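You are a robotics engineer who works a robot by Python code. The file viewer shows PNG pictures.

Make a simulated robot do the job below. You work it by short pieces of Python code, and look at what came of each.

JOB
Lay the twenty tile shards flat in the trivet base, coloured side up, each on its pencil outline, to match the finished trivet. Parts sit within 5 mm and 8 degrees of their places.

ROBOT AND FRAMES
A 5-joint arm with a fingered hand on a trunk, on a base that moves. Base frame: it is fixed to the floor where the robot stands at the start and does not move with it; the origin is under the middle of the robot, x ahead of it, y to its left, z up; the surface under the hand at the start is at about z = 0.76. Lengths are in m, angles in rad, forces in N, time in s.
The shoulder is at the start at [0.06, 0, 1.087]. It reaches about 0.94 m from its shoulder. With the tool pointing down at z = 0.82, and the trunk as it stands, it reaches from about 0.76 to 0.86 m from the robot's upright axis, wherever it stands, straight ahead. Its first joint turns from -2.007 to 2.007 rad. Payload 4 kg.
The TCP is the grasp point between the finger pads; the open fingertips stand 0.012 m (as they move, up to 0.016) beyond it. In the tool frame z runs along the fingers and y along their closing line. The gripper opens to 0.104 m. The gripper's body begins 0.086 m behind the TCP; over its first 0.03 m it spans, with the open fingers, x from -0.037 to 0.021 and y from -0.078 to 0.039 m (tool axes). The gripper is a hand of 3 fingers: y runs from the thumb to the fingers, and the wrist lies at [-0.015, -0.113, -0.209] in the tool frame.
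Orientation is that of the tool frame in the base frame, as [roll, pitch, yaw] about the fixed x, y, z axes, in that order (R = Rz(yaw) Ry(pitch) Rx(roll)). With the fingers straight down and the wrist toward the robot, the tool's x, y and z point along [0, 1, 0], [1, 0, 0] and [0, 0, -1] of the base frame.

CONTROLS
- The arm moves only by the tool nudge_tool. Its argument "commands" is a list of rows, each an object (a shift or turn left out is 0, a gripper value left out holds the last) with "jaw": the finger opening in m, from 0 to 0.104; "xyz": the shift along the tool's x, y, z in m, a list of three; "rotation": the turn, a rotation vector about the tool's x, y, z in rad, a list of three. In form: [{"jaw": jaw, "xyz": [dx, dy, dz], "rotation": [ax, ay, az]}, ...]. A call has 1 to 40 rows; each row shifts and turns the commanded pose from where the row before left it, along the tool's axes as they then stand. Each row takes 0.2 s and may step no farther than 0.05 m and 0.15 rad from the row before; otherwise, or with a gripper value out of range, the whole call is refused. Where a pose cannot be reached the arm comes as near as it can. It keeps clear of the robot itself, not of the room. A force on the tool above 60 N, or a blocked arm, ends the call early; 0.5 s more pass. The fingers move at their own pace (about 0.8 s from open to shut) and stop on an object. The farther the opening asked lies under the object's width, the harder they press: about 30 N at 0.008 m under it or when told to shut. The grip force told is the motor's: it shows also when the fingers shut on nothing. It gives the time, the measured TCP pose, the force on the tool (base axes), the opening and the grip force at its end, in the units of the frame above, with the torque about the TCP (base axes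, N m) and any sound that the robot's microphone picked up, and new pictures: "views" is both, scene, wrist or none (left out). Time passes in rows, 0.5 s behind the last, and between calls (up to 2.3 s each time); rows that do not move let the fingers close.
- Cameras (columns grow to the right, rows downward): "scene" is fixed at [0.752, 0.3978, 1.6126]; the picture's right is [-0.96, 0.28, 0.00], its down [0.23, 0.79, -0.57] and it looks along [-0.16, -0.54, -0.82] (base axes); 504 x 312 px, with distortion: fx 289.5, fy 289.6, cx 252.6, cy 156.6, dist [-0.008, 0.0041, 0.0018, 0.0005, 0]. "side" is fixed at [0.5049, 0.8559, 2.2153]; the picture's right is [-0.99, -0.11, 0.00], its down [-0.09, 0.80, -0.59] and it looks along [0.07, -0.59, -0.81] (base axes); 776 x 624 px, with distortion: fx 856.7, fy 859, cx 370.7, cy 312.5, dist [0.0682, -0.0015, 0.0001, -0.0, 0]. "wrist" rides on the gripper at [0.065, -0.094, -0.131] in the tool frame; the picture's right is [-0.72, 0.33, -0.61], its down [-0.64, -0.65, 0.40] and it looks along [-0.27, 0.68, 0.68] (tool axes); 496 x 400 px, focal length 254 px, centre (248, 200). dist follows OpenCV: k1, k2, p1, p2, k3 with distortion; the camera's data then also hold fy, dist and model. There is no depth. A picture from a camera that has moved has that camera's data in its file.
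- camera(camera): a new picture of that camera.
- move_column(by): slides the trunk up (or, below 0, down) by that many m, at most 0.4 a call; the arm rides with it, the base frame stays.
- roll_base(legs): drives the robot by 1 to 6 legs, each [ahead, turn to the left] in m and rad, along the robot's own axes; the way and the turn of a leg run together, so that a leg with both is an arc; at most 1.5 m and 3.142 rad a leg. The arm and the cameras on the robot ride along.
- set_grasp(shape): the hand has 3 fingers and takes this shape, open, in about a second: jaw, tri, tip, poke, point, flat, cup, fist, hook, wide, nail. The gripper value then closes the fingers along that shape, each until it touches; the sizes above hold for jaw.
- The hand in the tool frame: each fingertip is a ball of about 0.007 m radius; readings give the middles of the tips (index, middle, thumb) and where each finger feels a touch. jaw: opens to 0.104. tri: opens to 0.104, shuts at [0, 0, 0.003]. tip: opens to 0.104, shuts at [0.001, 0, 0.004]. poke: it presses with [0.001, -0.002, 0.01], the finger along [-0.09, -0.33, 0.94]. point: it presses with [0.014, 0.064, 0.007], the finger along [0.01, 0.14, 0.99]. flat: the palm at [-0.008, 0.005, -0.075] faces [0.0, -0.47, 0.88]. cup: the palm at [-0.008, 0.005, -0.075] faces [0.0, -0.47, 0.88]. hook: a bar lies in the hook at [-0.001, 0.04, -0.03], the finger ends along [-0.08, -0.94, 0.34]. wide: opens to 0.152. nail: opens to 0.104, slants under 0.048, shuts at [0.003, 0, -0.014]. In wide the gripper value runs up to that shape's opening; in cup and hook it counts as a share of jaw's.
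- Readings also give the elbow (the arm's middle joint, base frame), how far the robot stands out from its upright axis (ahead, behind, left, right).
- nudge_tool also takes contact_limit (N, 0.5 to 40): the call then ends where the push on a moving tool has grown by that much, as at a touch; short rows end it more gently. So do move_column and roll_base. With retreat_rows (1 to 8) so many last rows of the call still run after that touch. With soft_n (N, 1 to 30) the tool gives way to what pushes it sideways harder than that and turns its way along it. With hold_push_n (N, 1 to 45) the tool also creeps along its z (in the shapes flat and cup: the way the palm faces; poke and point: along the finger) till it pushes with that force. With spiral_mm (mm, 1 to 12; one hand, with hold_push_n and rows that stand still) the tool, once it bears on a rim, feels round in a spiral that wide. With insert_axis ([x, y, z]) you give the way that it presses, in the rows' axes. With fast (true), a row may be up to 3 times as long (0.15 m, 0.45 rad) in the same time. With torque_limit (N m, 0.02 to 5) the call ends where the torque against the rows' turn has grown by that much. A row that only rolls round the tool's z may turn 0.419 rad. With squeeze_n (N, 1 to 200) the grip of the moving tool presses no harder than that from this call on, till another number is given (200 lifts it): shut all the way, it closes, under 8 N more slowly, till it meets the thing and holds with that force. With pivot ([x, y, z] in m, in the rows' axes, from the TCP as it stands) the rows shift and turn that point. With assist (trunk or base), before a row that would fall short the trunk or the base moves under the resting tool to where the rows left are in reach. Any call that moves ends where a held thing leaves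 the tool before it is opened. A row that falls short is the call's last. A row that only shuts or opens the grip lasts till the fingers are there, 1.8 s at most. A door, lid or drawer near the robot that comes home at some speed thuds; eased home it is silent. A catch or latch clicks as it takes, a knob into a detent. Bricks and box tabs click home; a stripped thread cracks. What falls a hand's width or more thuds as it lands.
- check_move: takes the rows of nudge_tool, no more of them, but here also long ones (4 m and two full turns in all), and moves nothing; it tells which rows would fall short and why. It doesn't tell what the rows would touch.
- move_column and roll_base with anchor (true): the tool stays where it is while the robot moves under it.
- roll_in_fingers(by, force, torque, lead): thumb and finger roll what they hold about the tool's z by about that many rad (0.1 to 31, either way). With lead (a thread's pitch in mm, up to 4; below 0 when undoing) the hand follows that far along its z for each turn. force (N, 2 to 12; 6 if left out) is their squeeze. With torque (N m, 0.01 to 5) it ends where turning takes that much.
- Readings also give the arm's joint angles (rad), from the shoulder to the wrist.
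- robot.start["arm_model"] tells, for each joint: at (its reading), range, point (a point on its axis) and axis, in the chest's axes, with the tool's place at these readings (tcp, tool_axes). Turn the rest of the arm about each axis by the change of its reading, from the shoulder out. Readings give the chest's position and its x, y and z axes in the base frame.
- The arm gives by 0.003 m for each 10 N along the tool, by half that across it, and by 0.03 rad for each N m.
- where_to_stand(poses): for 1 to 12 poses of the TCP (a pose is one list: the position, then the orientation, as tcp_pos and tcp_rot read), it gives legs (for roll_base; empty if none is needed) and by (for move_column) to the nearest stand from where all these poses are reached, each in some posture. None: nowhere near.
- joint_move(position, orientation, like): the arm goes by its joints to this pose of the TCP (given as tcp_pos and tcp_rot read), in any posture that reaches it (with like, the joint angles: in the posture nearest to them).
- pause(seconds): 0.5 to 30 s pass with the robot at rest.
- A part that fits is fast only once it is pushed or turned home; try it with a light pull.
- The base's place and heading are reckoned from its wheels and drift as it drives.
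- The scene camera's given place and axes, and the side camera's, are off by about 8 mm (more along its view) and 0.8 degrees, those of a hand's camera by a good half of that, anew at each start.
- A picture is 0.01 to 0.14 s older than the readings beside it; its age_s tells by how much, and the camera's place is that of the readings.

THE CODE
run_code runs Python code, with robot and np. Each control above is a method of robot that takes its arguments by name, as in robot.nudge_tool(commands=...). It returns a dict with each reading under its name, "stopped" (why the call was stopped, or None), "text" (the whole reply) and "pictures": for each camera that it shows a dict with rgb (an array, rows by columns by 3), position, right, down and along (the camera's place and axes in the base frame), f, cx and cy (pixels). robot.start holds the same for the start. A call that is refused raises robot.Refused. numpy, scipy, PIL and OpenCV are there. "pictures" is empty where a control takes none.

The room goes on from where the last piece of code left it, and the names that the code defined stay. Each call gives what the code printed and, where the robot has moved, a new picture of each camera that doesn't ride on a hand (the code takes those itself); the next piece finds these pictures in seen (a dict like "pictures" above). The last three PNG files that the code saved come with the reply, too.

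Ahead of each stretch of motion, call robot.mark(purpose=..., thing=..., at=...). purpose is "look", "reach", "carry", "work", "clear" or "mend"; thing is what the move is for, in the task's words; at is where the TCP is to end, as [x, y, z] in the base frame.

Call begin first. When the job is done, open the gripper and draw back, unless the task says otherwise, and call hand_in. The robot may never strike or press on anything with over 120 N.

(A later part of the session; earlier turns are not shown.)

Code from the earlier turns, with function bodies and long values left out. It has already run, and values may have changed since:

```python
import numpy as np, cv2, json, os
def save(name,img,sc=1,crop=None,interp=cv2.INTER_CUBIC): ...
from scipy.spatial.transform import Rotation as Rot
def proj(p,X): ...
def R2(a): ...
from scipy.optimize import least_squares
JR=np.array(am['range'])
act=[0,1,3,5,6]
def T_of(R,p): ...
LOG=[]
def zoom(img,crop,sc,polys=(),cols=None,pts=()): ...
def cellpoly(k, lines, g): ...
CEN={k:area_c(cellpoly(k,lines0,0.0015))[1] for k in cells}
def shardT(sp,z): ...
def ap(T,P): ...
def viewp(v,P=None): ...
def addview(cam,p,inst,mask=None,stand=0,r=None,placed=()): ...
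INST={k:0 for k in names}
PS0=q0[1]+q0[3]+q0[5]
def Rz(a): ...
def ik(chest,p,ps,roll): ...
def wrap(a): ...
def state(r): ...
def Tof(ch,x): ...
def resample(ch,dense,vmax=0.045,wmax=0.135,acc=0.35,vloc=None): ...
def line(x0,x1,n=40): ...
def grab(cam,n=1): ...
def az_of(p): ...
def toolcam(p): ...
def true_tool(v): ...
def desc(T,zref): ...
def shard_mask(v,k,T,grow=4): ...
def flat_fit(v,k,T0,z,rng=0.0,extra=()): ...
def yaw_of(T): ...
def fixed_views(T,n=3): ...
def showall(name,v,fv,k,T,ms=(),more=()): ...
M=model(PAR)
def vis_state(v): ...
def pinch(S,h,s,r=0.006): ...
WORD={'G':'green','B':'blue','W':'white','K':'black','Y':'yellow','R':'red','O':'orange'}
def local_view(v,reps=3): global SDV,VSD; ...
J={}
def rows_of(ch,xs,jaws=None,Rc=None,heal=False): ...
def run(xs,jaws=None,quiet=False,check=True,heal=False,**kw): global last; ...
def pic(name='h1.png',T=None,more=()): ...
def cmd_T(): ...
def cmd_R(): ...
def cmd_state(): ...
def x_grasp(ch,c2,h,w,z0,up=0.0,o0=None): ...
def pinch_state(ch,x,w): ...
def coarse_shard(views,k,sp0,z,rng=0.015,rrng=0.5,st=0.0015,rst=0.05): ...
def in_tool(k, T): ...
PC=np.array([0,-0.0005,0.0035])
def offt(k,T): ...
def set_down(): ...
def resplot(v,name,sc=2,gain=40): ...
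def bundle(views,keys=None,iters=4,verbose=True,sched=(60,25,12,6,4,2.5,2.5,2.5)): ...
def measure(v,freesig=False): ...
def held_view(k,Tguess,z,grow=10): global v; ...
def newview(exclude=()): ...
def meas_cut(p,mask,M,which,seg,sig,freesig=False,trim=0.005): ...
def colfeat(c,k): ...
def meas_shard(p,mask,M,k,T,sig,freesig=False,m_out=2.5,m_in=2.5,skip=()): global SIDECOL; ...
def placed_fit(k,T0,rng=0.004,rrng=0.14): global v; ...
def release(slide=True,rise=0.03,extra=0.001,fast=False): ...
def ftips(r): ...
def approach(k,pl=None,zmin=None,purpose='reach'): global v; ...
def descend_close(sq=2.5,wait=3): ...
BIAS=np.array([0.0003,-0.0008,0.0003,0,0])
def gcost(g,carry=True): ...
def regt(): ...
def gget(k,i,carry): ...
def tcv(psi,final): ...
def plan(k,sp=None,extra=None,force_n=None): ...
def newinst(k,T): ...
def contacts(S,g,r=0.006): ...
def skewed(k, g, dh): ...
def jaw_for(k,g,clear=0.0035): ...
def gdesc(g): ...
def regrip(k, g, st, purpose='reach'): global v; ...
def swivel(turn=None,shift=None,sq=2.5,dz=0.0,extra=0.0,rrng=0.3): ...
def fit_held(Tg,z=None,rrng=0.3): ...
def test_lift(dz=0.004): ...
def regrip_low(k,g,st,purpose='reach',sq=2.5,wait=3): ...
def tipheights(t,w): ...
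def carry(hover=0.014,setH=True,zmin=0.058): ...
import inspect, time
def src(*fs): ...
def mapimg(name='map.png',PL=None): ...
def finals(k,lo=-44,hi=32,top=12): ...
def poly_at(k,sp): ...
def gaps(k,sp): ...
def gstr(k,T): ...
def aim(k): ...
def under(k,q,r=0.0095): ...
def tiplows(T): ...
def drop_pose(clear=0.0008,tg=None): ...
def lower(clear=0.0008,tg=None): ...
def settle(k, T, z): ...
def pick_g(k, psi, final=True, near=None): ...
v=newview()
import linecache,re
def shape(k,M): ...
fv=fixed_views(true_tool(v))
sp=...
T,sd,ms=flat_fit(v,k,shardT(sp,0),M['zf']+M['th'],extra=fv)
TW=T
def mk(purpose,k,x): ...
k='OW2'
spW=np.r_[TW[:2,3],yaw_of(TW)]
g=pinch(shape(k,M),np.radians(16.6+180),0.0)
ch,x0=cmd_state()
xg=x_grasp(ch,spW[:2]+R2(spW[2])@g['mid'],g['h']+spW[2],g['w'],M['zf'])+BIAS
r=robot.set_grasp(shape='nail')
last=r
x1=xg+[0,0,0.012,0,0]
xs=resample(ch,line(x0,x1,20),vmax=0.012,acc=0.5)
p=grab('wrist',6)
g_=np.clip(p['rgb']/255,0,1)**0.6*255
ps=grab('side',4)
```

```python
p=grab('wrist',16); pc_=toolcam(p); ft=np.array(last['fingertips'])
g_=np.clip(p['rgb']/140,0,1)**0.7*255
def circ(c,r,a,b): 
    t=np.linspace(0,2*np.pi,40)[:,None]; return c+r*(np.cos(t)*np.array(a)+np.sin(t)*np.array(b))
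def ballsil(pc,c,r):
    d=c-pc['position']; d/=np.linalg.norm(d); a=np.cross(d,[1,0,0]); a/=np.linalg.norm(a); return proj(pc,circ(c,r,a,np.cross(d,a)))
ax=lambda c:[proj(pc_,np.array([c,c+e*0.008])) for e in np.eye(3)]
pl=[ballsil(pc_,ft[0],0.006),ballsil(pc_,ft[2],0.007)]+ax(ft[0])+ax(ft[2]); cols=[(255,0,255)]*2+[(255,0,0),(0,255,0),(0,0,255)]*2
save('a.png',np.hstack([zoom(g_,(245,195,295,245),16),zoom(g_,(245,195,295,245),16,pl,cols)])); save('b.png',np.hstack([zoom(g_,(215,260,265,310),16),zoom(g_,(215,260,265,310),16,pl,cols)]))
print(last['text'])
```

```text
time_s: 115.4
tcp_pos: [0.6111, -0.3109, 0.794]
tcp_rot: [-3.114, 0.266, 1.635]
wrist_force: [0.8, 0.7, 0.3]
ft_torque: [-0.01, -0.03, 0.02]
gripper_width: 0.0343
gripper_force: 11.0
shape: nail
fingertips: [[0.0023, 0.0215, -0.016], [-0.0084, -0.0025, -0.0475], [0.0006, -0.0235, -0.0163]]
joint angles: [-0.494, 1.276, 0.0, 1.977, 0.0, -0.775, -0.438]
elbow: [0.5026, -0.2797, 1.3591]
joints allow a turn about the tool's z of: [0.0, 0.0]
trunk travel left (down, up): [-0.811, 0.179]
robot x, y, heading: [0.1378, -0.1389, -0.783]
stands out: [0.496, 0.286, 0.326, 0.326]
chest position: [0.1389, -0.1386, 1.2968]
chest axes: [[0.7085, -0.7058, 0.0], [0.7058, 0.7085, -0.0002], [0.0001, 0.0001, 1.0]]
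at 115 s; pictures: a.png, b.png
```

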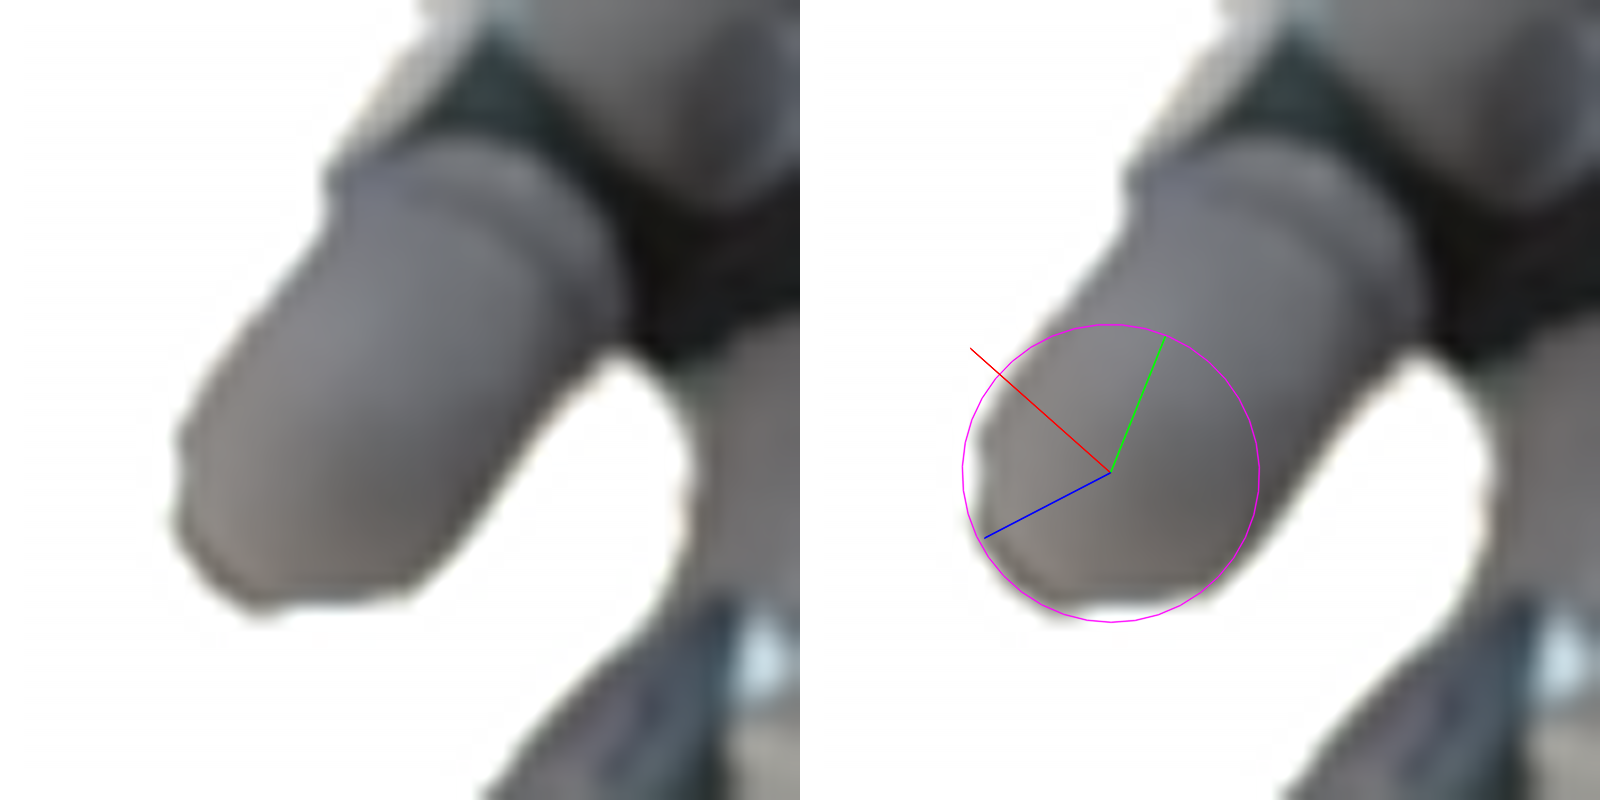

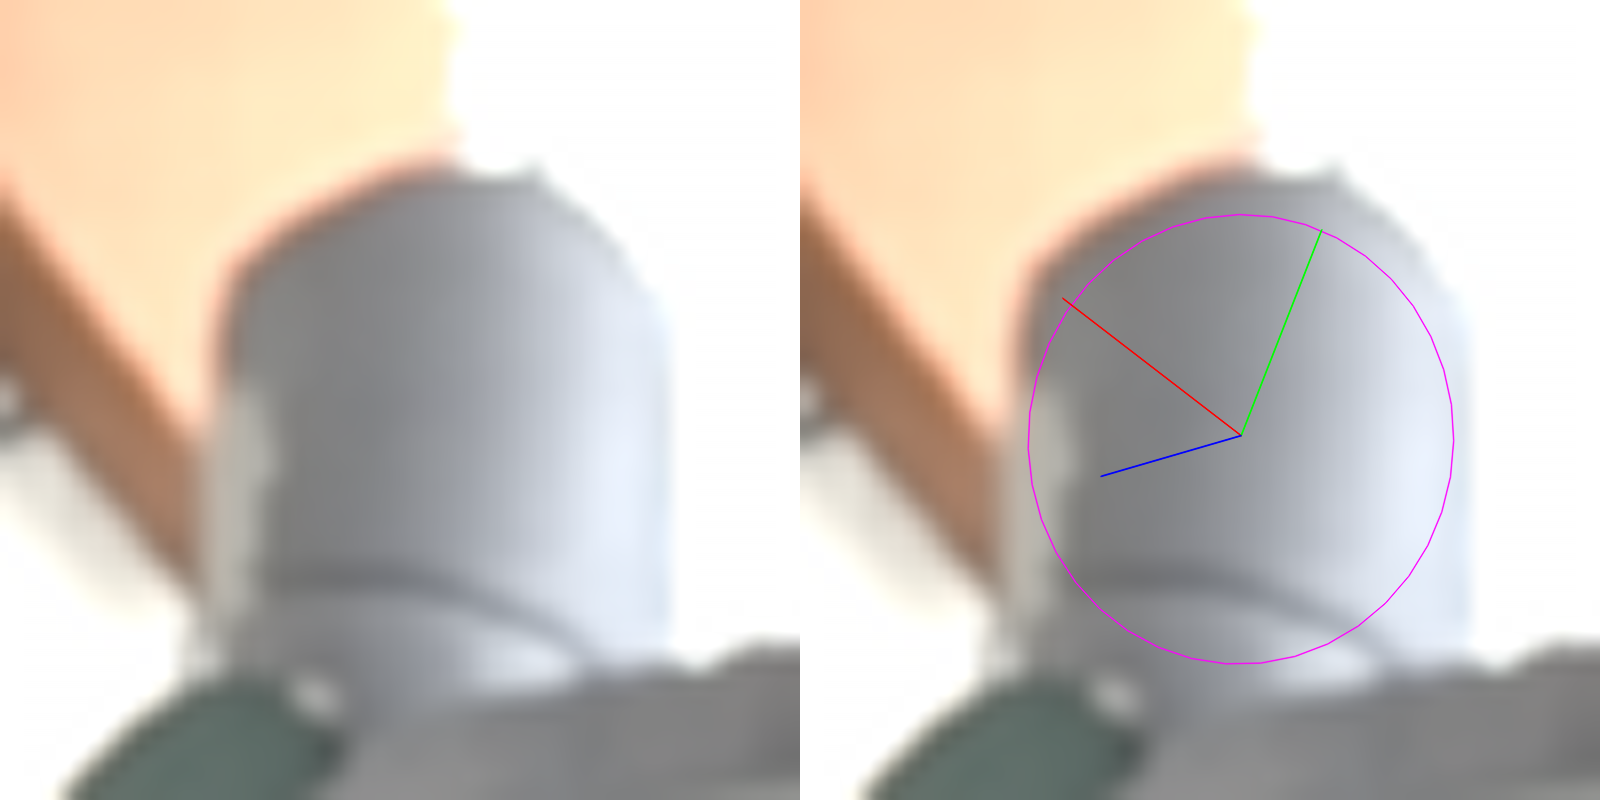

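```python
PCN=np.array([0.0015,-0.001,-0.0157])
def x_nail(ch,c2,h,zc,pitch=0.0,o0=None,pc=None):
    pc=PCN if pc is None else pc
    def f(x):
        T=ik(ch,x[:3],x[3],x[4])[1]; R=T[:3,:3]; y=R[:,1]
        return np.r_[(T[:3,3]+R@pc-np.r_[c2,zc])*10,wrap(np.arctan2(y[1],y[0])-h),y[2]-np.sin(pitch)]
    psi=wrap(h-az_of(c2)); g0=[PS0-0.5*psi*psi,-1.2*psi] if o0 is None else o0
    o=least_squares(f,np.r_[c2,zc-0.015,g0],xtol=1e-10); assert np.abs(o.fun).max()<1e-3,('no pose',np.degrees(psi),o.fun)
    return o.x
ch,x0=cmd_state(); cW=spW[:2]+R2(spW[2])@g['mid']; hW=g['h']+spW[2]
xg=x_nail(ch,cW,hW,M['zf']+0.007)+BIAS; print(((xg-x0)*1e3).round(1))
xs=[x0]+[xg+[0,0,z,0,0] for z in (0.022,0.014,0.008,0.004,0.002,0.0005,-0.001,-0.0025,-0.004,-0.0055)]
mk('mend','OW2',xg); run(np.array(xs),contact_limit=2.5); print(last['fingertips'])
def nview(k,T):
    global v
    p=grab('wrist',4); inst={j:i for j,i in INST.items() if j!=k}; v=addview('wrist',p,inst,nailmask(last,p),0,last,placed=[j for j,i in INST.items() if i>=100]); v['full']=v['mask']|shard_mask(v,k,T,10); local_view(v)
def nailmask(r,p,margin=2):
    mk_=np.zeros((400,496),np.uint8); pc=toolcam(p); ft=np.array(r['fingertips']); ti=proj(pc,ft[0]); tt=proj(pc,ft[2])
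    def poly(P): cv2.fillPoly(mk_,[np.round(np.array(P,float)*8).astype(np.int32)],1,8,3)
    poly([(270,247),(283,230),(262,205),(272,188),(295,168),(321,150),(342,136),(400,140),(496,163),(496,400),(478,400),(430,362),(400,325),(388,288),(340,315),(308,345),(292,370),(215,370),(205,335),(212,305),(228,295),(275,290)])
    for c,r_,e in ((ti,11,np.array([17,-24])),(tt,16,np.array([0,30]))):
        cv2.line(mk_,tuple(np.round(c*8).astype(int)),tuple(np.round((c+e)*8).astype(int)),1,2*r_,8,3)
    return cv2.dilate(mk_,cv2.getStructuringElement(cv2.MORPH_ELLIPSE,(2*margin+1,)*2))>0
nview('OW2',TW); print(v['q'],'cmd-plan',((cmd_state()[1]-xg)*1e3).round(1),'balls',((ap(true_tool(v),np.array(last['fingertips']))[[0,2],2]-M['zf'])*1e3).round(1))
J.clear(); J.update(k='OW2',T=TW,g=g); fv=pic()
```

```text
[  1.   -6.6 -31.2 -31.9 -13.5]
  n10 2.4s cmdoff [-0.  0. -0.] err [ 1.1 -0.2  6.5 -0.6 -0.8] F [-0.7, 0.4, 0.8] w 34.9 grip 0.1
   >> touch: [[0.0053, 0.0212, -0.0066], -, -]
   >> stopped in row 7: the force on the tool changed by as much as was asked; the commanded pose now lies on the row's line, as far along as the tool got
[[0.0028, 0.0257, -0.0141], [-0.0083, -0.0031, -0.0473], [0.0014, -0.0245, -0.0148]]
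n27 mad 0.31 corr [-0.1  2.  -0.8  1.8 -2.3 -1.2] sd 0.09 cmd-plan [ 0.2 -0.   1.8 -0.1  0.2] balls [5.8 6.9]
at 118 s; pictures: scene, side, h1.png
```

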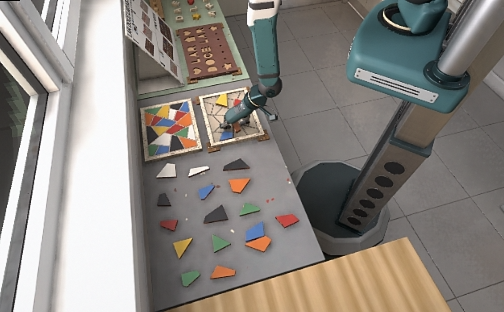

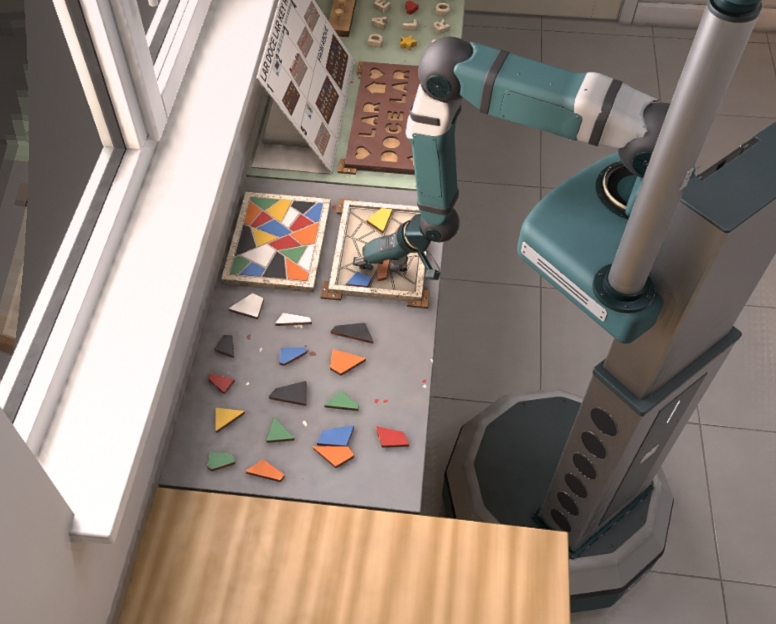

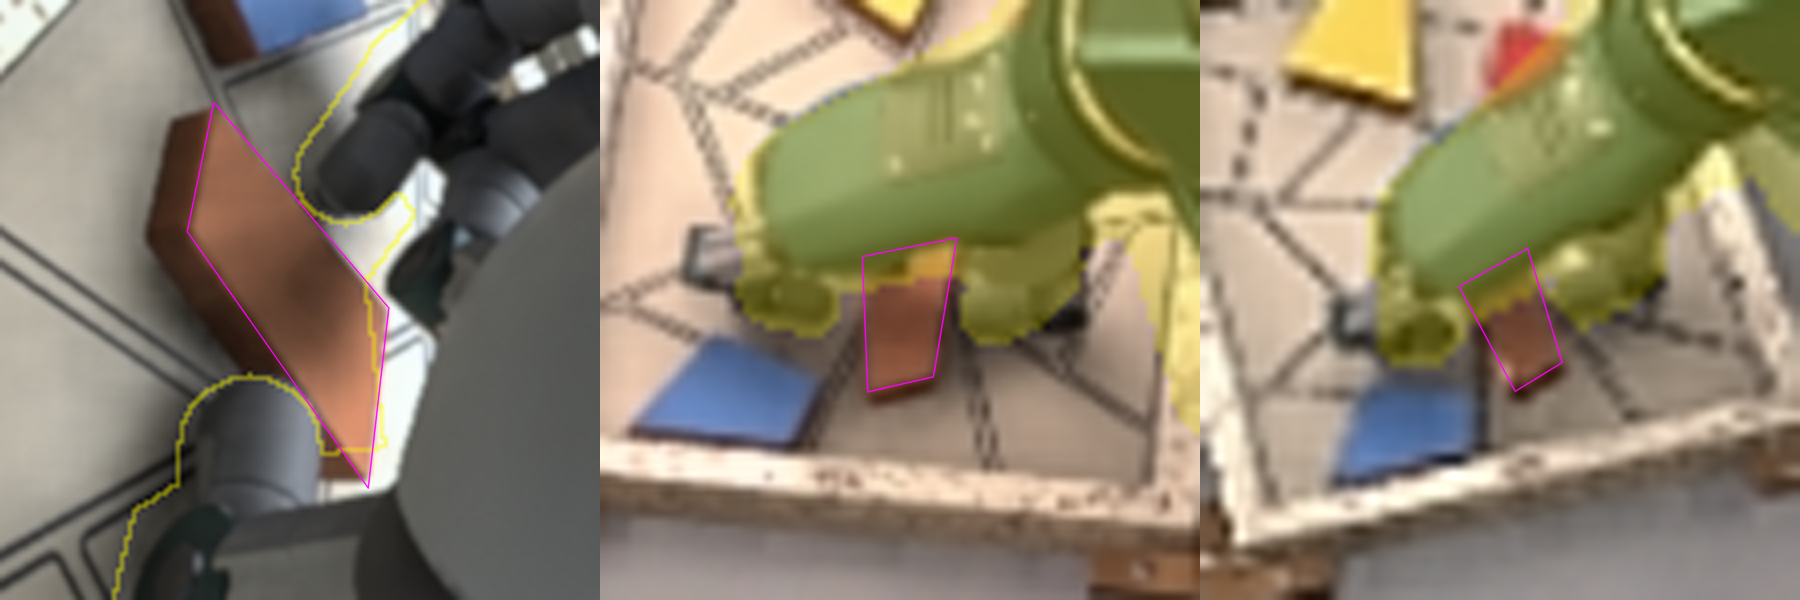

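```python
robot.mark(purpose='mend',thing='white tile shard',at=[round(float(a),4) for a in last['tcp_pos']])
def still(n,jaw=None,**kw):
    global last
    rows=[{'xyz':[0.0,0.0,0.0]} for i in range(n)]
    if jaw is not None: rows[0]['jaw']=float(jaw)
    t0=last['time_s']; last=robot.nudge_tool(commands=rows,**kw); LOG.append(([cmd_state()[1]],last)); brief(t0)
def brief(t0):
    r=last; print('  %.1fs'%(r['time_s']-t0),r['tcp_pos'],'F',r['wrist_force'],'w %.1f'%(r['gripper_width']*1e3),'grip',r['gripper_force'],'tips',(np.array(r['fingertips'])[[0,2]]*1e3).round(1).tolist())
    skipk=('time_s','tcp_','wrist_force','ft_torque','gripper_','shape','fingertips:','joint angles','elbow','joints allow','trunk travel','robot x','stands out','chest ')
    for l in r['text'].split('\n'):
        if not l.startswith(skipk): print('   >>',l)
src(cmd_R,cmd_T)
still(4,jaw=0.0,squeeze_n=4,hold_push_n=3)
nview('OW2',TW); print(v['q'],'balls',((ap(true_tool(v),np.array(last['fingertips']))[[0,2],2]-M['zf'])*1e3).round(1))
fit_held(TW,M['zf']); fv=pic()
```

```text
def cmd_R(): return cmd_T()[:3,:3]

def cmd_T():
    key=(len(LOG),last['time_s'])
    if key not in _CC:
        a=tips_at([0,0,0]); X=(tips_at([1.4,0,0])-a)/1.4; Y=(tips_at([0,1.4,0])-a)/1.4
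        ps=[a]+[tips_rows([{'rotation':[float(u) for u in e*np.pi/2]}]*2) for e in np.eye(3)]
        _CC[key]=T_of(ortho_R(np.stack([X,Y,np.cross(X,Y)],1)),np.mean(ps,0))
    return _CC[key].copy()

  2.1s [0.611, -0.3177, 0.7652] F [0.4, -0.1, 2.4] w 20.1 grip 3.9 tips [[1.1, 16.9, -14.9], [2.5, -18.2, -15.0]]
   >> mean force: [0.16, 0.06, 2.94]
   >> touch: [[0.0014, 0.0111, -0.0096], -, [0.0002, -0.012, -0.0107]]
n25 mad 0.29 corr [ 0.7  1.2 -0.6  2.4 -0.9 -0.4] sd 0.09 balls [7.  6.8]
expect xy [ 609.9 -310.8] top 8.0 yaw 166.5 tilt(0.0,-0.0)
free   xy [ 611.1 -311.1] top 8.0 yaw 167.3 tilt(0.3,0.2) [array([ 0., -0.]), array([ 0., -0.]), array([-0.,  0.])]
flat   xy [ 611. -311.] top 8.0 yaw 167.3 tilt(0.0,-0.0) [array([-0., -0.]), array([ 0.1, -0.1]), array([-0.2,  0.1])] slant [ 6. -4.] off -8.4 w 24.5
at 120 s; pictures: scene, side, h1.png
```

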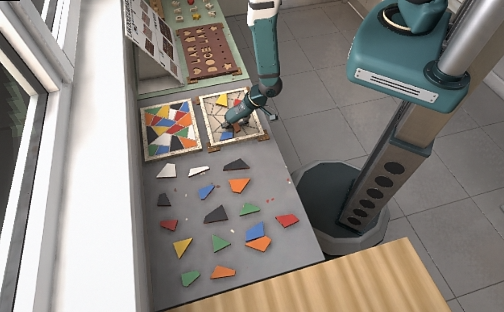

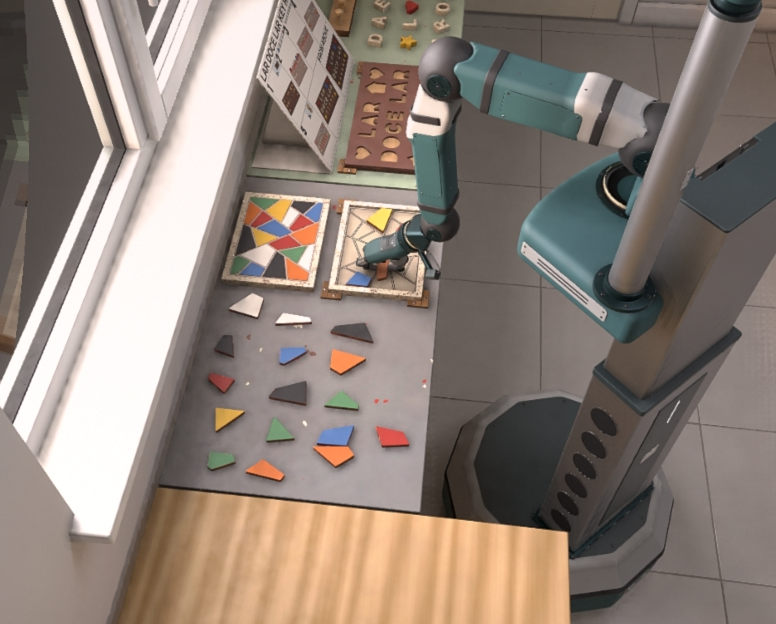

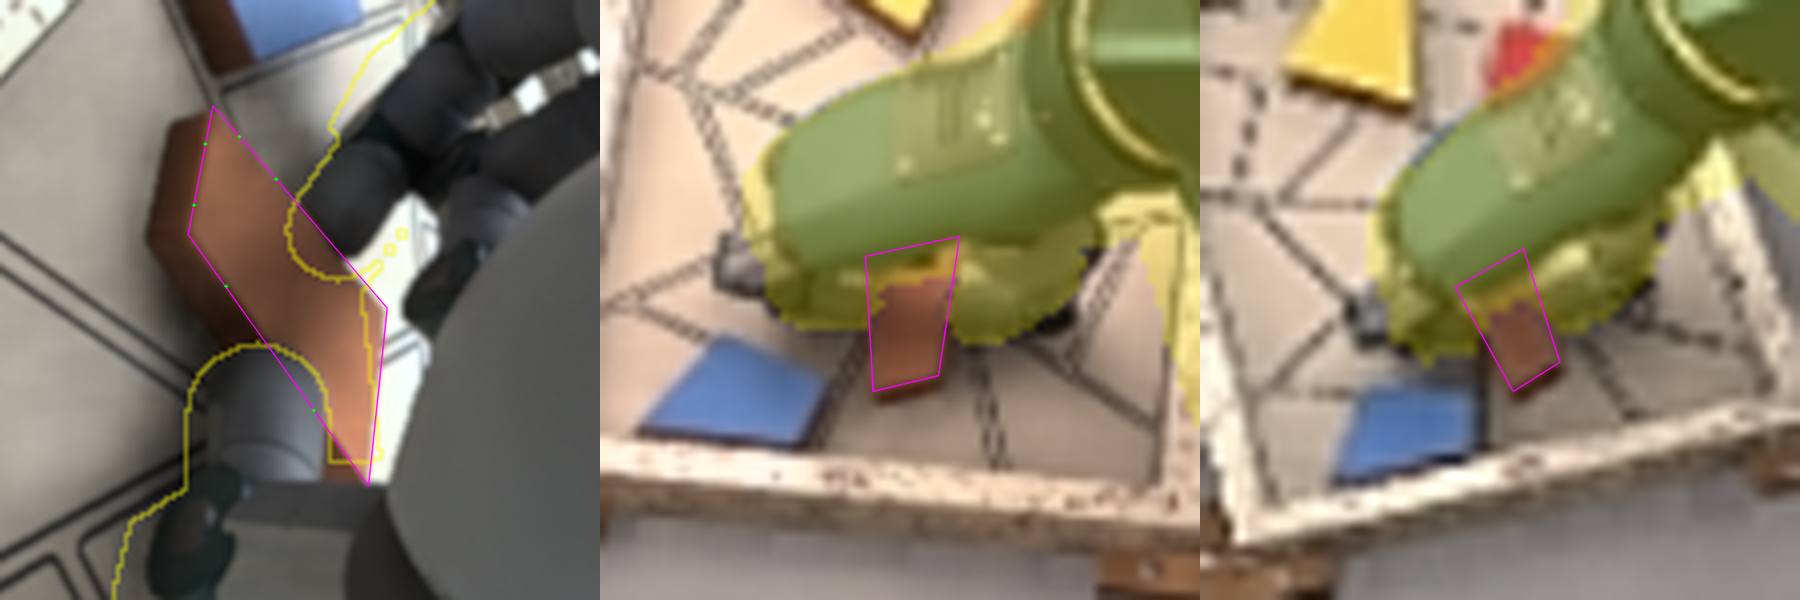

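```python
PCT=PC.copy(); PCN=np.array([0.0018,-0.0007,-0.015]); PC=PCN
print(in_tool('OW2',J['T']))
def tilt_deg(T): return np.degrees(np.arcsin(T[2,0]))
def nail_h(t): return 0.0063*np.cos(t)+0.004*abs(np.sin(t))
def nail_swivel_xs(ch,x0,turn,shift,z0,zoff):
    c0,h0=pinch_state(ch,x0,0); dense=[]; o=x0[3:]
    for u in np.linspace(0,1,21):
        x=x_nail(ch,c0[:2]+shift*u,h0+turn*u,z0,0,o); o=x[3:]; x[2]+=nail_h(np.arcsin(Tof(ch,x)[2,0]))+zoff; dense.append(x)
    dense=np.array(dense); dense+=np.clip(1-2.5*np.linspace(0,1,21),0,1)[:,None]*(x0-dense[0])
    return resample(ch,dense,vmax=0.012,wmax=0.125,acc=0.4)
ch,xc=cmd_state(); xv=vis_state(v)[1]; print('cmd-seen',((xc-xv)*1e3).round(1)); c0,h0=pinch_state(ch,xv,0); print('pc height',(c0[2]-M['zf'])*1e3)
turn=np.radians(23); shift=np.array([0.004,-0.016]); xs=nail_swivel_xs(ch,xc,turn,shift,M['zf'],0.0004+BIAS[2]); print(((xs-xc)*1e3).round(1))
mk('mend','OW2',xs[-1]); run(xs,heal=True)
Tg=T_of(Rz(turn),c0+np.r_[shift,0]-Rz(turn)@c0)@J['T']; nview('OW2',Tg); print(v['q'],'tilt',tilt_deg(true_tool(v)),'balls',((ap(true_tool(v),np.array(last['fingertips']))[[0,2],2]-M['zf'])*1e3).round(1),last['fingertips'])
fit_held(Tg,M['zf']); fv=pic()
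```

```text
slant [ 6. -4.] off -1.5 w 23.3
cmd-seen [ 1.5 -0.1 -0.2 -1.3  6.4]
pc height 6.961700519560687
[[ 0.000e+00  0.000e+00  0.000e+00  0.000e+00  0.000e+00]
 [ 6.000e-01 -1.900e+00  5.000e-01 -1.260e+01 -4.920e+01]
 [ 1.900e+00 -5.500e+00  1.600e+00 -4.030e+01 -1.405e+02]
 [ 3.500e+00 -9.500e+00  2.600e+00 -7.990e+01 -2.457e+02]
 [ 5.100e+00 -1.310e+01  3.500e+00 -1.273e+02 -3.476e+02]
 [ 6.700e+00 -1.650e+01  4.400e+00 -1.824e+02 -4.455e+02]
 [ 8.100e+00 -1.910e+01  5.200e+00 -2.360e+02 -5.262e+02]
 [ 8.800e+00 -2.040e+01  5.700e+00 -2.688e+02 -5.708e+02]]
  n7 1.7s cmdoff [-1.  1. -1.] err [-0.7  0.1  0.8 -1.7  1.2] F [1.5, 0.7, 0.4] w 19.8 grip 4.1
   >> touch: [[-0.0001, 0.0117, -0.0106], -, [0.001, -0.0118, -0.0101]]
n22 mad 0.41 corr [ 1.5 -0.2  0.   1.1 -4.5  1. ] sd 0.12 tilt -44.329885799280866 balls [7.8 7. ] [[0.0011, 0.0169, -0.0149], [-0.0088, -0.0028, -0.0556], [0.0025, -0.0182, -0.015]]
expect xy [ 614.5 -326.7] top 8.0 yaw -169.7 tilt(0.0,0.0)
free   xy [ 619. -333.] top 9.5 yaw -166.1 tilt(0.2,1.1) [array([ 0.1, -0.1]), array([-0.1,  0.1]), array([-0.1,  0.1])]
flat   xy [ 621.2 -328.9] top 8.0 yaw -161.5 tilt(-0.0,0.0) [array([2.1, 1.4]), array([0.3, 0.1]), array([-0.2,  0.2])] slant [19.  9.] off 2.0 w 23.2
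at 122 s; pictures: scene, side, h1.png
```

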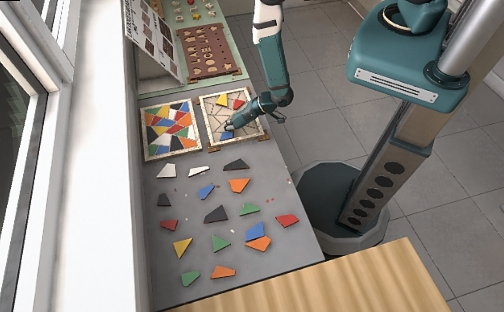

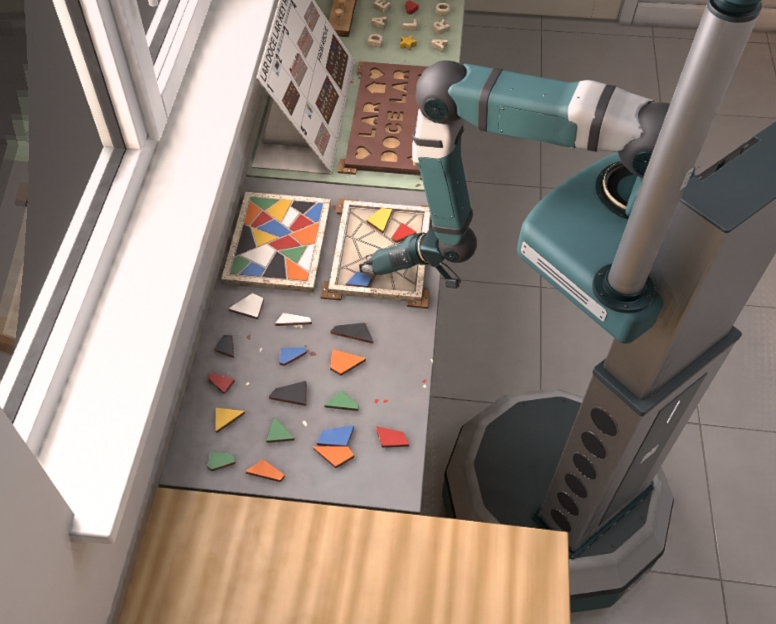

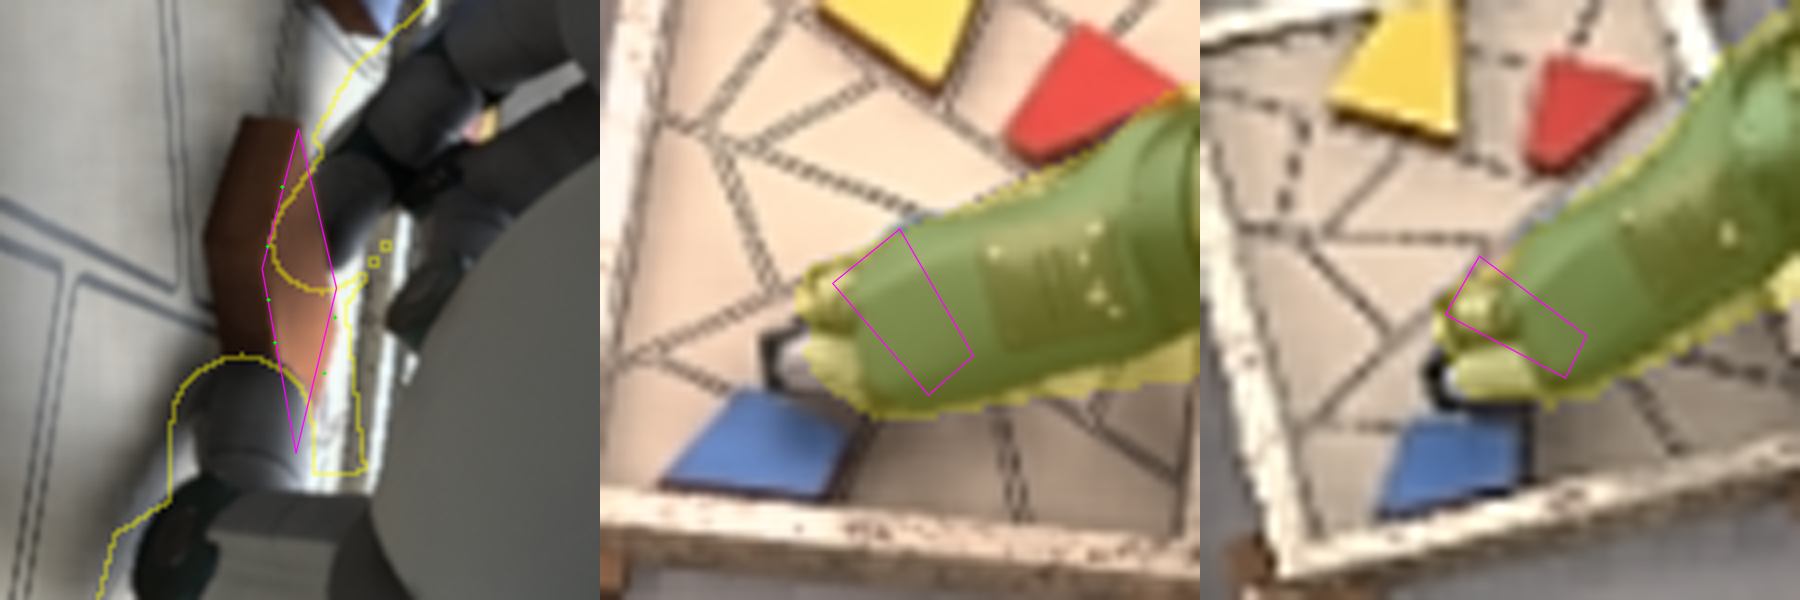

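```python
ch,xc=cmd_state(); p0=grab('wrist',4); mk('mend','OW2',xc+[0,0,0.008,0,0]); run(np.array([xc,xc+[0,0,0.003,0,0],xc+[0,0,0.008,0,0]])); p1=grab('wrist',4); print(last['fingertips'])
t0=last['time_s']; last=robot.pause(seconds=3); brief(t0); p2=grab('wrist',4)
G=lambda p:zoom(np.clip(p['rgb']/200,0,1)**0.6*255,(200,195,290,305),6)
save('a.png',np.hstack([G(p0),G(p1),G(p2)])); d=np.abs(p2['rgb']/p2['rgb'].mean()-p1['rgb']/p1['rgb'].mean()).mean(2); save('b.png',zoom(np.repeat(d[...,None],3,2)*1500,(200,195,290,305),6))
```

```text
n2 0.7s cmdoff [ 0. -0.  0.] err [-0.5  0.8 -1.  -2.8  1.3] F [-0.3, 0.9, -0.4] w 19.7 grip 4.0
   >> touch: [[0.0018, 0.0117, -0.0114], -, [0.0011, -0.0129, -0.0124]]
[[0.0011, 0.0169, -0.0149], [-0.0088, -0.0028, -0.0556], [0.0025, -0.0182, -0.015]]
  3.0s [0.6208, -0.3377, 0.7763] F [0.2, 0.2, -0.2] w 19.3 grip 4.4 tips [[2.5, 15.9, -14.3], [3.4, -17.5, -15.6]]
   >> mean force: [0.07, 0.1, -0.17]
   >> touch: [[0.0019, 0.0113, -0.0121], -, [0.0021, -0.0119, -0.015]]
at 125 s; pictures: scene, side, a.png, b.png
```

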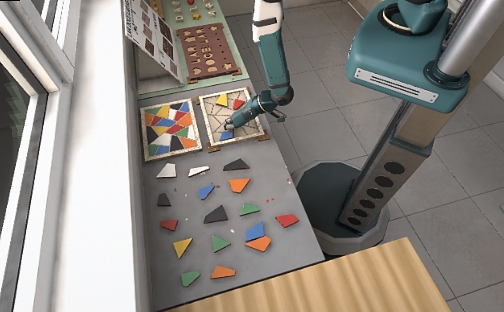

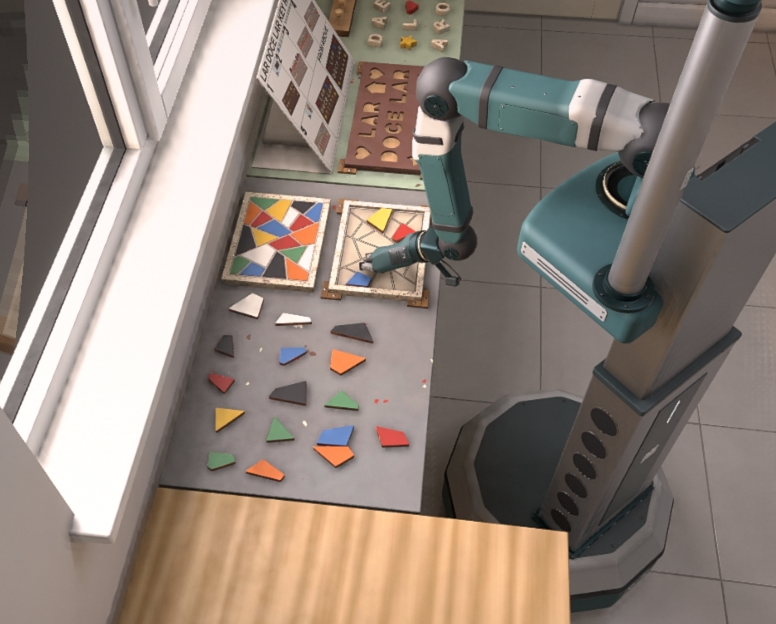

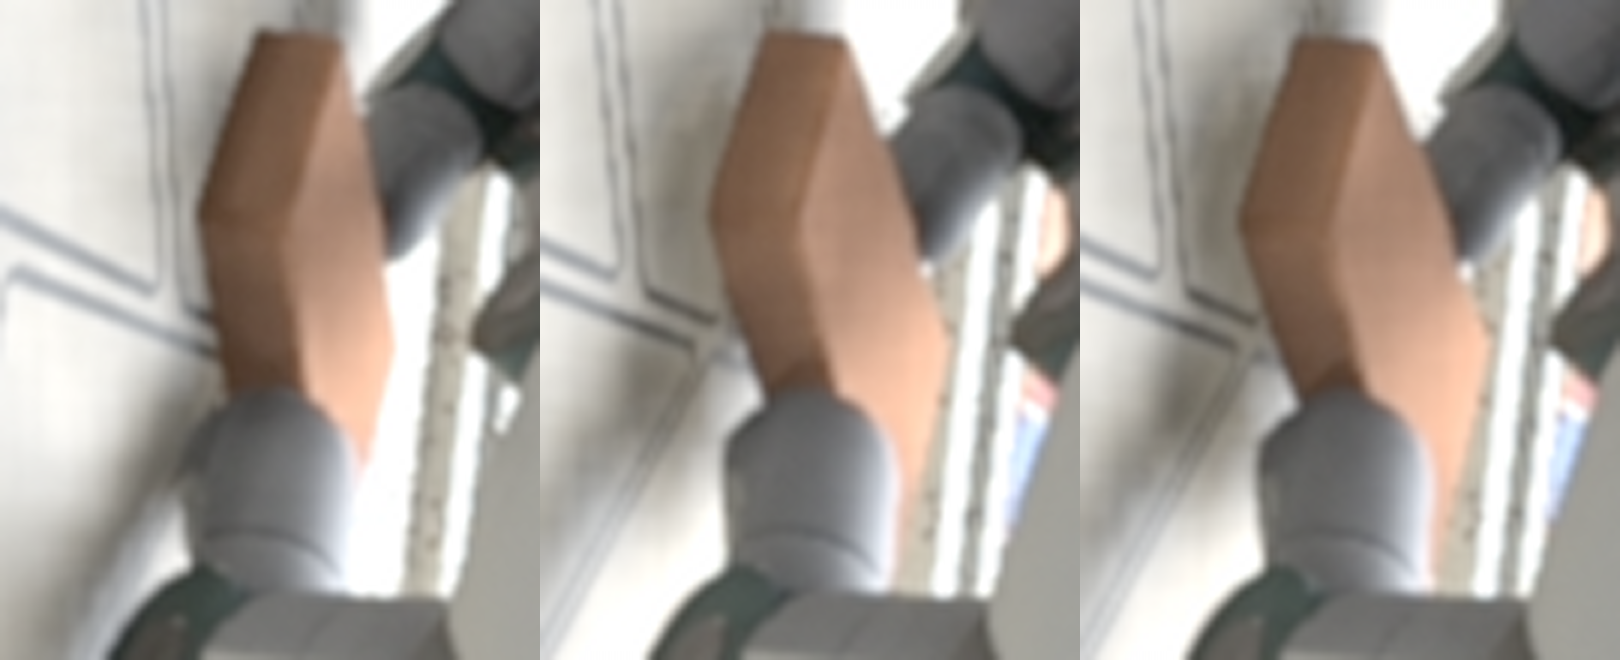

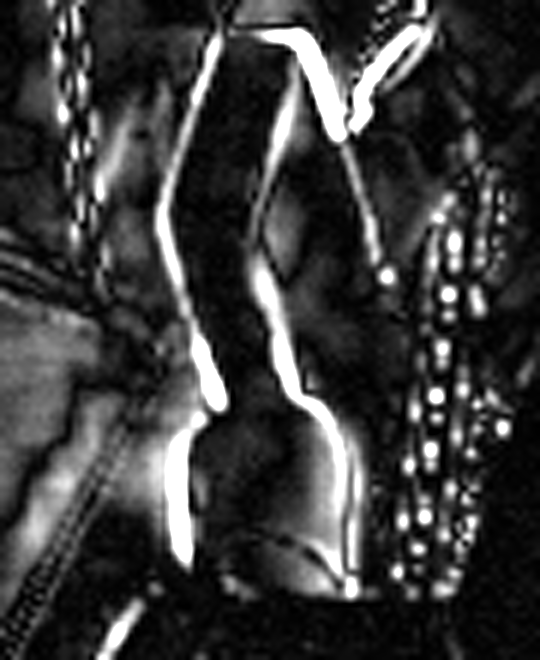

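```python
nview('OW2',J['Tfree']); print(v['q']); p=viewp(v); S=shape('OW2',M)
def pnp(k,p,obs,T0,sd=(0.003,0.003,0.003,0.5,0.5,0.2)):
    S=shape(k,M); X=np.array([np.r_[S[i],-M['th']*b] for i,b,_ in obs]); U=np.array([u for _,_,u in obs],float)
    TT=lambda x:T_of(Rot.from_rotvec(x[3:]).as_matrix()@T0[:3,:3],T0[:3,3]+x[:3])
    o=least_squares(lambda x:np.r_[((proj(p,ap(TT(x),X))-U)/0.5).ravel(),x/np.array(sd)],np.zeros(6)); return TT(o.x),o.fun[:-6]*0.5
px=lambda a,b:((a+0.5)/6-0.5+200,(b+0.5)/6-0.5+195)
T0=Tg.copy(); T0[2,3]+=0.008; print(proj(p,ap(T0,S)).round(0))
obs=[(2,1,px(218,38)),(2,0,px(295,42)),(3,1,px(162,220)),(3,0,px(252,243)),(1,0,px(405,345))]
T,res=pnp('OW2',p,obs,T0); print(desc(T,M['zf']),res.round(1)); B=ap(T,S)-T[:3,2]*M['th']; print('bottom corners z',((B[:,2]-M['zf'])*1e3).round(1))
Tt=true_tool(v); tc=ap(Tt,[[0.002,0.0115,-0.012],[0.002,-0.012,-0.0125]]); print('contacts in shard frame',(ap(np.linalg.inv(T),tc)*1e3).round(1))
J['T']=T; J['ms']=[]; fv=pic()
```

```text
n25 mad 0.35 corr [ 1.1  0.5 -1.1  1.2 -1.4 -0.2] sd 0.08
[[251. 292.]
 [263. 249.]
 [257. 198.]
 [246. 233.]]
xy [ 617.7 -329.8] top 15.7 yaw -170.2 tilt(-3.1,8.0) [ 0.1 -0.3  0.5 -0.3  0.3  1.5 -0.7 -0.9 -0.1  0.1]
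bottom corners z [11.9 10.2  2.9  4.1]
contacts in shard frame [[-9.8 -3.  -3.2]
 [12.9  3.4 -3.1]]
at 125 s; pictures: h1.png
```

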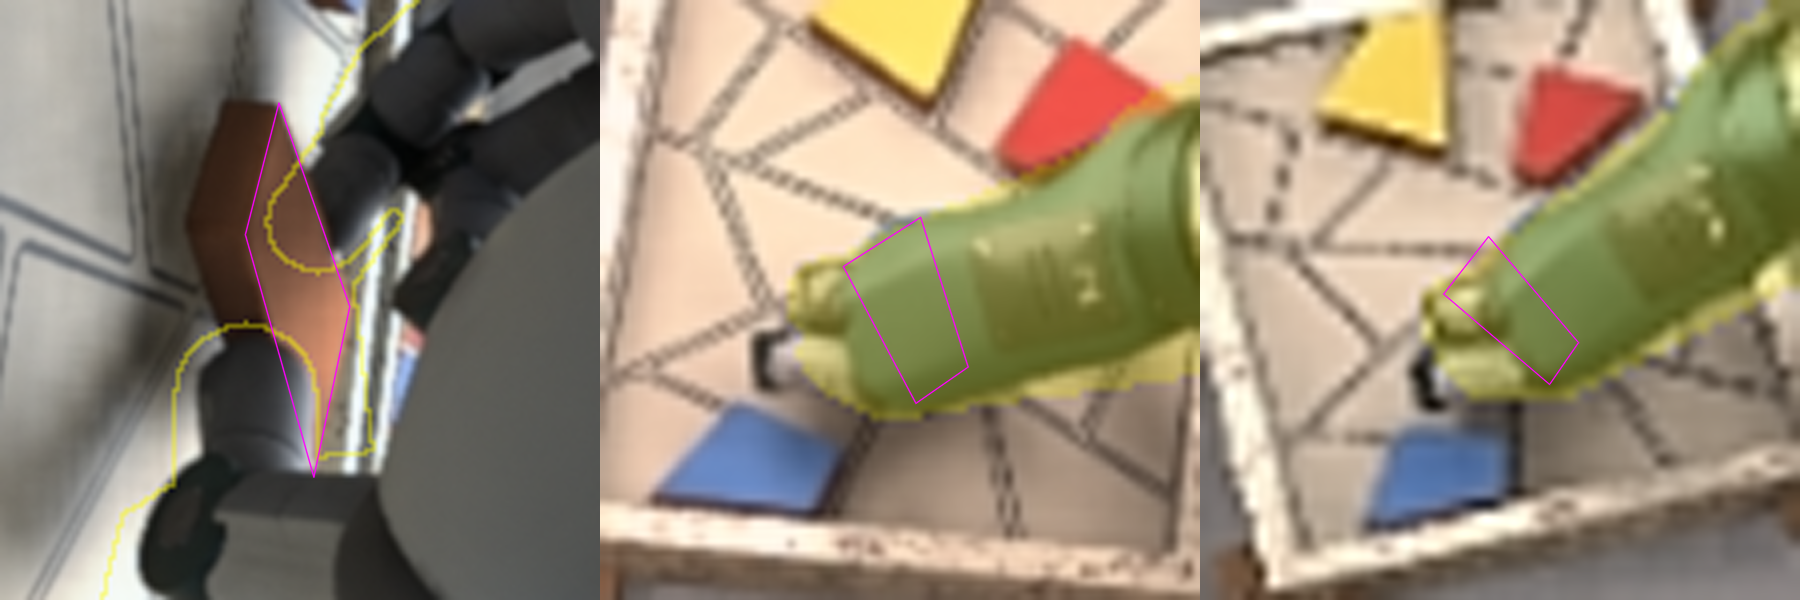

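```python
PCC=np.array([0.002,-0.0003,-0.0122])
def x_tilt(ch,c,t,o0,pitch=0.0,pc=None):
    pc=PCC if pc is None else pc
    def f(x):
        T=ik(ch,x[:3],x[3],x[4])[1]; R=T[:3,:3]
        return np.r_[(T[:3,3]+R@pc-c)*10,np.arctan2(R[2,0],-R[2,2])-t,R[2,1]-np.sin(pitch)]
    o=least_squares(f,np.r_[c,o0],xtol=1e-10); assert np.abs(o.fun).max()<1e-3,o.fun
    return o.x
ch,xc=cmd_state(); Tc=Tof(ch,xc); c0=ap(Tc,[PCC])[0]; t0=np.arctan2(Tc[2,0],-Tc[2,2]); print(c0,np.degrees(t0),JR[act])
c1=np.array([0.628,-0.336,M['zf']+0.037]); t1=np.radians(73); dense=[]; o=xc[3:]
for u in np.linspace(0,1,61):
    t=t0+(t1-t0)*u; s=min(1,u*1.7); s=np.sin(s*np.pi/2); c=c0+(c1-c0)*np.array([u,u,s]); x=x_tilt(ch,c,t,o); o=x[3:]; dense.append(x)
dense=np.array(dense); dense+=np.linspace(1,0,61)[:,None]*(xc-dense[0]); xs=resample(ch,dense,vmax=0.02,wmax=0.135,acc=0.3); print(len(xs))
Hh=np.linalg.inv(true_tool(v))@J['T']
box=np.array([[x,y,z] for x in (-0.037,0.021) for y in (-0.078,0.039) for z in (-0.086,-0.116)])
for x in xs[::2].tolist()+[xs[-1].tolist()]:
    q,T,ok=ik(ch,np.array(x[:3]),x[3],x[4]); Ts=T@Hh; B=np.r_[ap(Ts,S),ap(Ts,S)-Ts[:3,2]*M['th']]
    print(ok,q.round(2),'head %.0f'%np.degrees(np.arctan2(T[1,1],T[0,1])),'shard low %.0f'%((B[:,2].min()-M['zf'])*1e3),'nz %.2f'%Ts[2,2],'body low %.0f'%((ap(T,box)[:,2].min()-M['zf'])*1e3),'wrist',ap(T,[[-0.015,-0.113,-0.209]])[0].round(3))
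print(robot.check_move(commands=rows_of(ch,xs,None,cmd_R(),True))['text'][:600]); XS=xs
```

```text
[ 0.61643438 -0.32956924  0.78478287] -44.597336461629396 [[-1.95477  1.95477]
 [-0.31416  2.70526]
 [ 0.03491  2.56563]
 [-2.00713  2.00713]
 [-3.00197  3.00197]]
Traceback (most recent call last):
  File "code93", line 12, in <module>
    t=t0+(t1-t0)*u; s=min(1,u*1.7); s=np.sin(s*np.pi/2); c=c0+(c1-c0)*np.array([u,u,s]); x=x_tilt(ch,c,t,o); o=x[3:]; dense.append(x)
                                                                                           ~~~~~~^^^^^^^^^^
  File "code93", line 7, in x_tilt
    o=least_squares(f,np.r_[c,o0],xtol=1e-10); assert np.abs(o.fun).max()<1e-3,o.fun
  File "code93", line 5, in f
    T=ik(ch,x[:3],x[3],x[4])[1]; R=T[:3,:3]
      ~~^^^^^^^^^^^^^^^^^^^^
  File "code13", line 16, in ik
    q=np.array([-az,q2,q4,ps-q2-q4,roll]); ok=cb<0.995 and (q>JR[act,0]+0.01).all() and (q<JR[act,1]-0.01).all()
ValueError: setting an array element with a sequence. The requested array has an inhomogeneous shape after 1 dimensions. The detected shape was (5,) + inhomogeneous part.
at 125 s; pictures: scene, side
```

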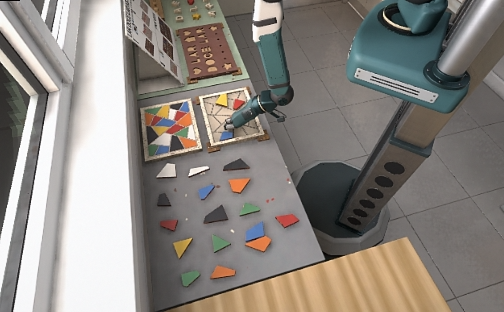

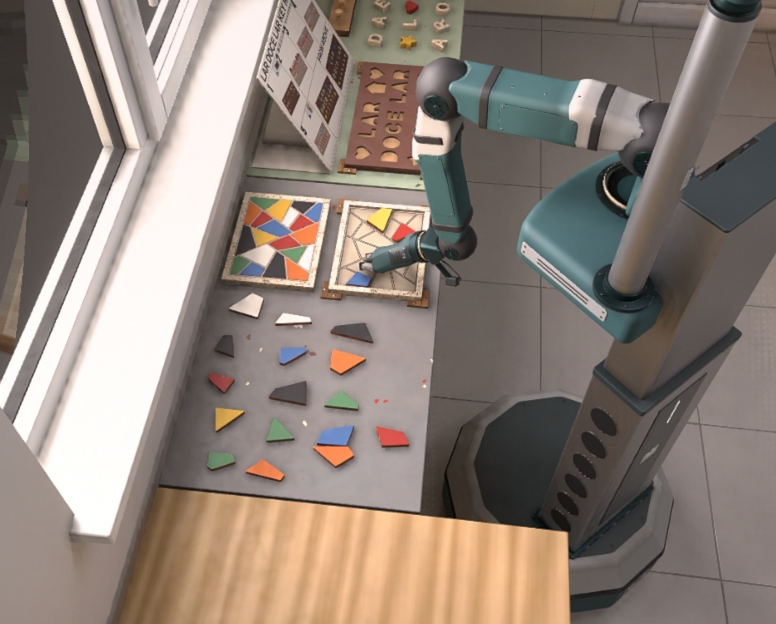

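```python
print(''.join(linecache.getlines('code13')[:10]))
import dis
def gl(f): return {i.argval for i in dis.get_instructions(f) if i.opname=='LOAD_GLOBAL'}|{n for c in f.__code__.co_consts if hasattr(c,'co_names') for i in dis.get_instructions(c) if i.opname=='LOAD_GLOBAL' for n in [i.argval]}
used=set()
for n,f in list(globals().items()):
    if inspect.isfunction(f) and f.__code__.co_filename.startswith('code') and n not in ('f','G','px','ax'): used|=gl(f)
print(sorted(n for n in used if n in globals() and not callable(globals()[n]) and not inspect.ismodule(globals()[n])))
```

```text
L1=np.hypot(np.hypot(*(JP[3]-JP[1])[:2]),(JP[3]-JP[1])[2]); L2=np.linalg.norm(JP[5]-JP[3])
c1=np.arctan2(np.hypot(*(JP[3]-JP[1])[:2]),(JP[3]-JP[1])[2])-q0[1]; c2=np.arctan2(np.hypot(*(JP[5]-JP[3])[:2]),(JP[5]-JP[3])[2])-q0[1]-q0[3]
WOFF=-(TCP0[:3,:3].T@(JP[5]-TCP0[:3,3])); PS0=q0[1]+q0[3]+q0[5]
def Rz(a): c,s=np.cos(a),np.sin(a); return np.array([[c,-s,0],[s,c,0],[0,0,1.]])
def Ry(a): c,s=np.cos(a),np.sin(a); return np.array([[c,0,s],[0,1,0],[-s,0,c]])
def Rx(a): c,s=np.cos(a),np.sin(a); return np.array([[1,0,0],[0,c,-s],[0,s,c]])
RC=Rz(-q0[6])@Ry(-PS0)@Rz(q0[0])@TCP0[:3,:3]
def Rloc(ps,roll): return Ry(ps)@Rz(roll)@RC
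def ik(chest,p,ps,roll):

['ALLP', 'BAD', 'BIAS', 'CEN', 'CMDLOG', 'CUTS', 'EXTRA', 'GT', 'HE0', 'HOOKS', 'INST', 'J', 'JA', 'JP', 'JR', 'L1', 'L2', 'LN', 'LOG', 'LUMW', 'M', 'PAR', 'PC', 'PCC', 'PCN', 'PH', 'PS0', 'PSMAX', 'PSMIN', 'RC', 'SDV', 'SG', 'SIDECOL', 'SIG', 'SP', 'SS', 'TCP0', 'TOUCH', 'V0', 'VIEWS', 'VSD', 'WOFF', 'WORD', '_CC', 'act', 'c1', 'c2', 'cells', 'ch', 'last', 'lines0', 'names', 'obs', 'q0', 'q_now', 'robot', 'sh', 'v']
at 125 s; pictures: none, as the robot has not moved
```

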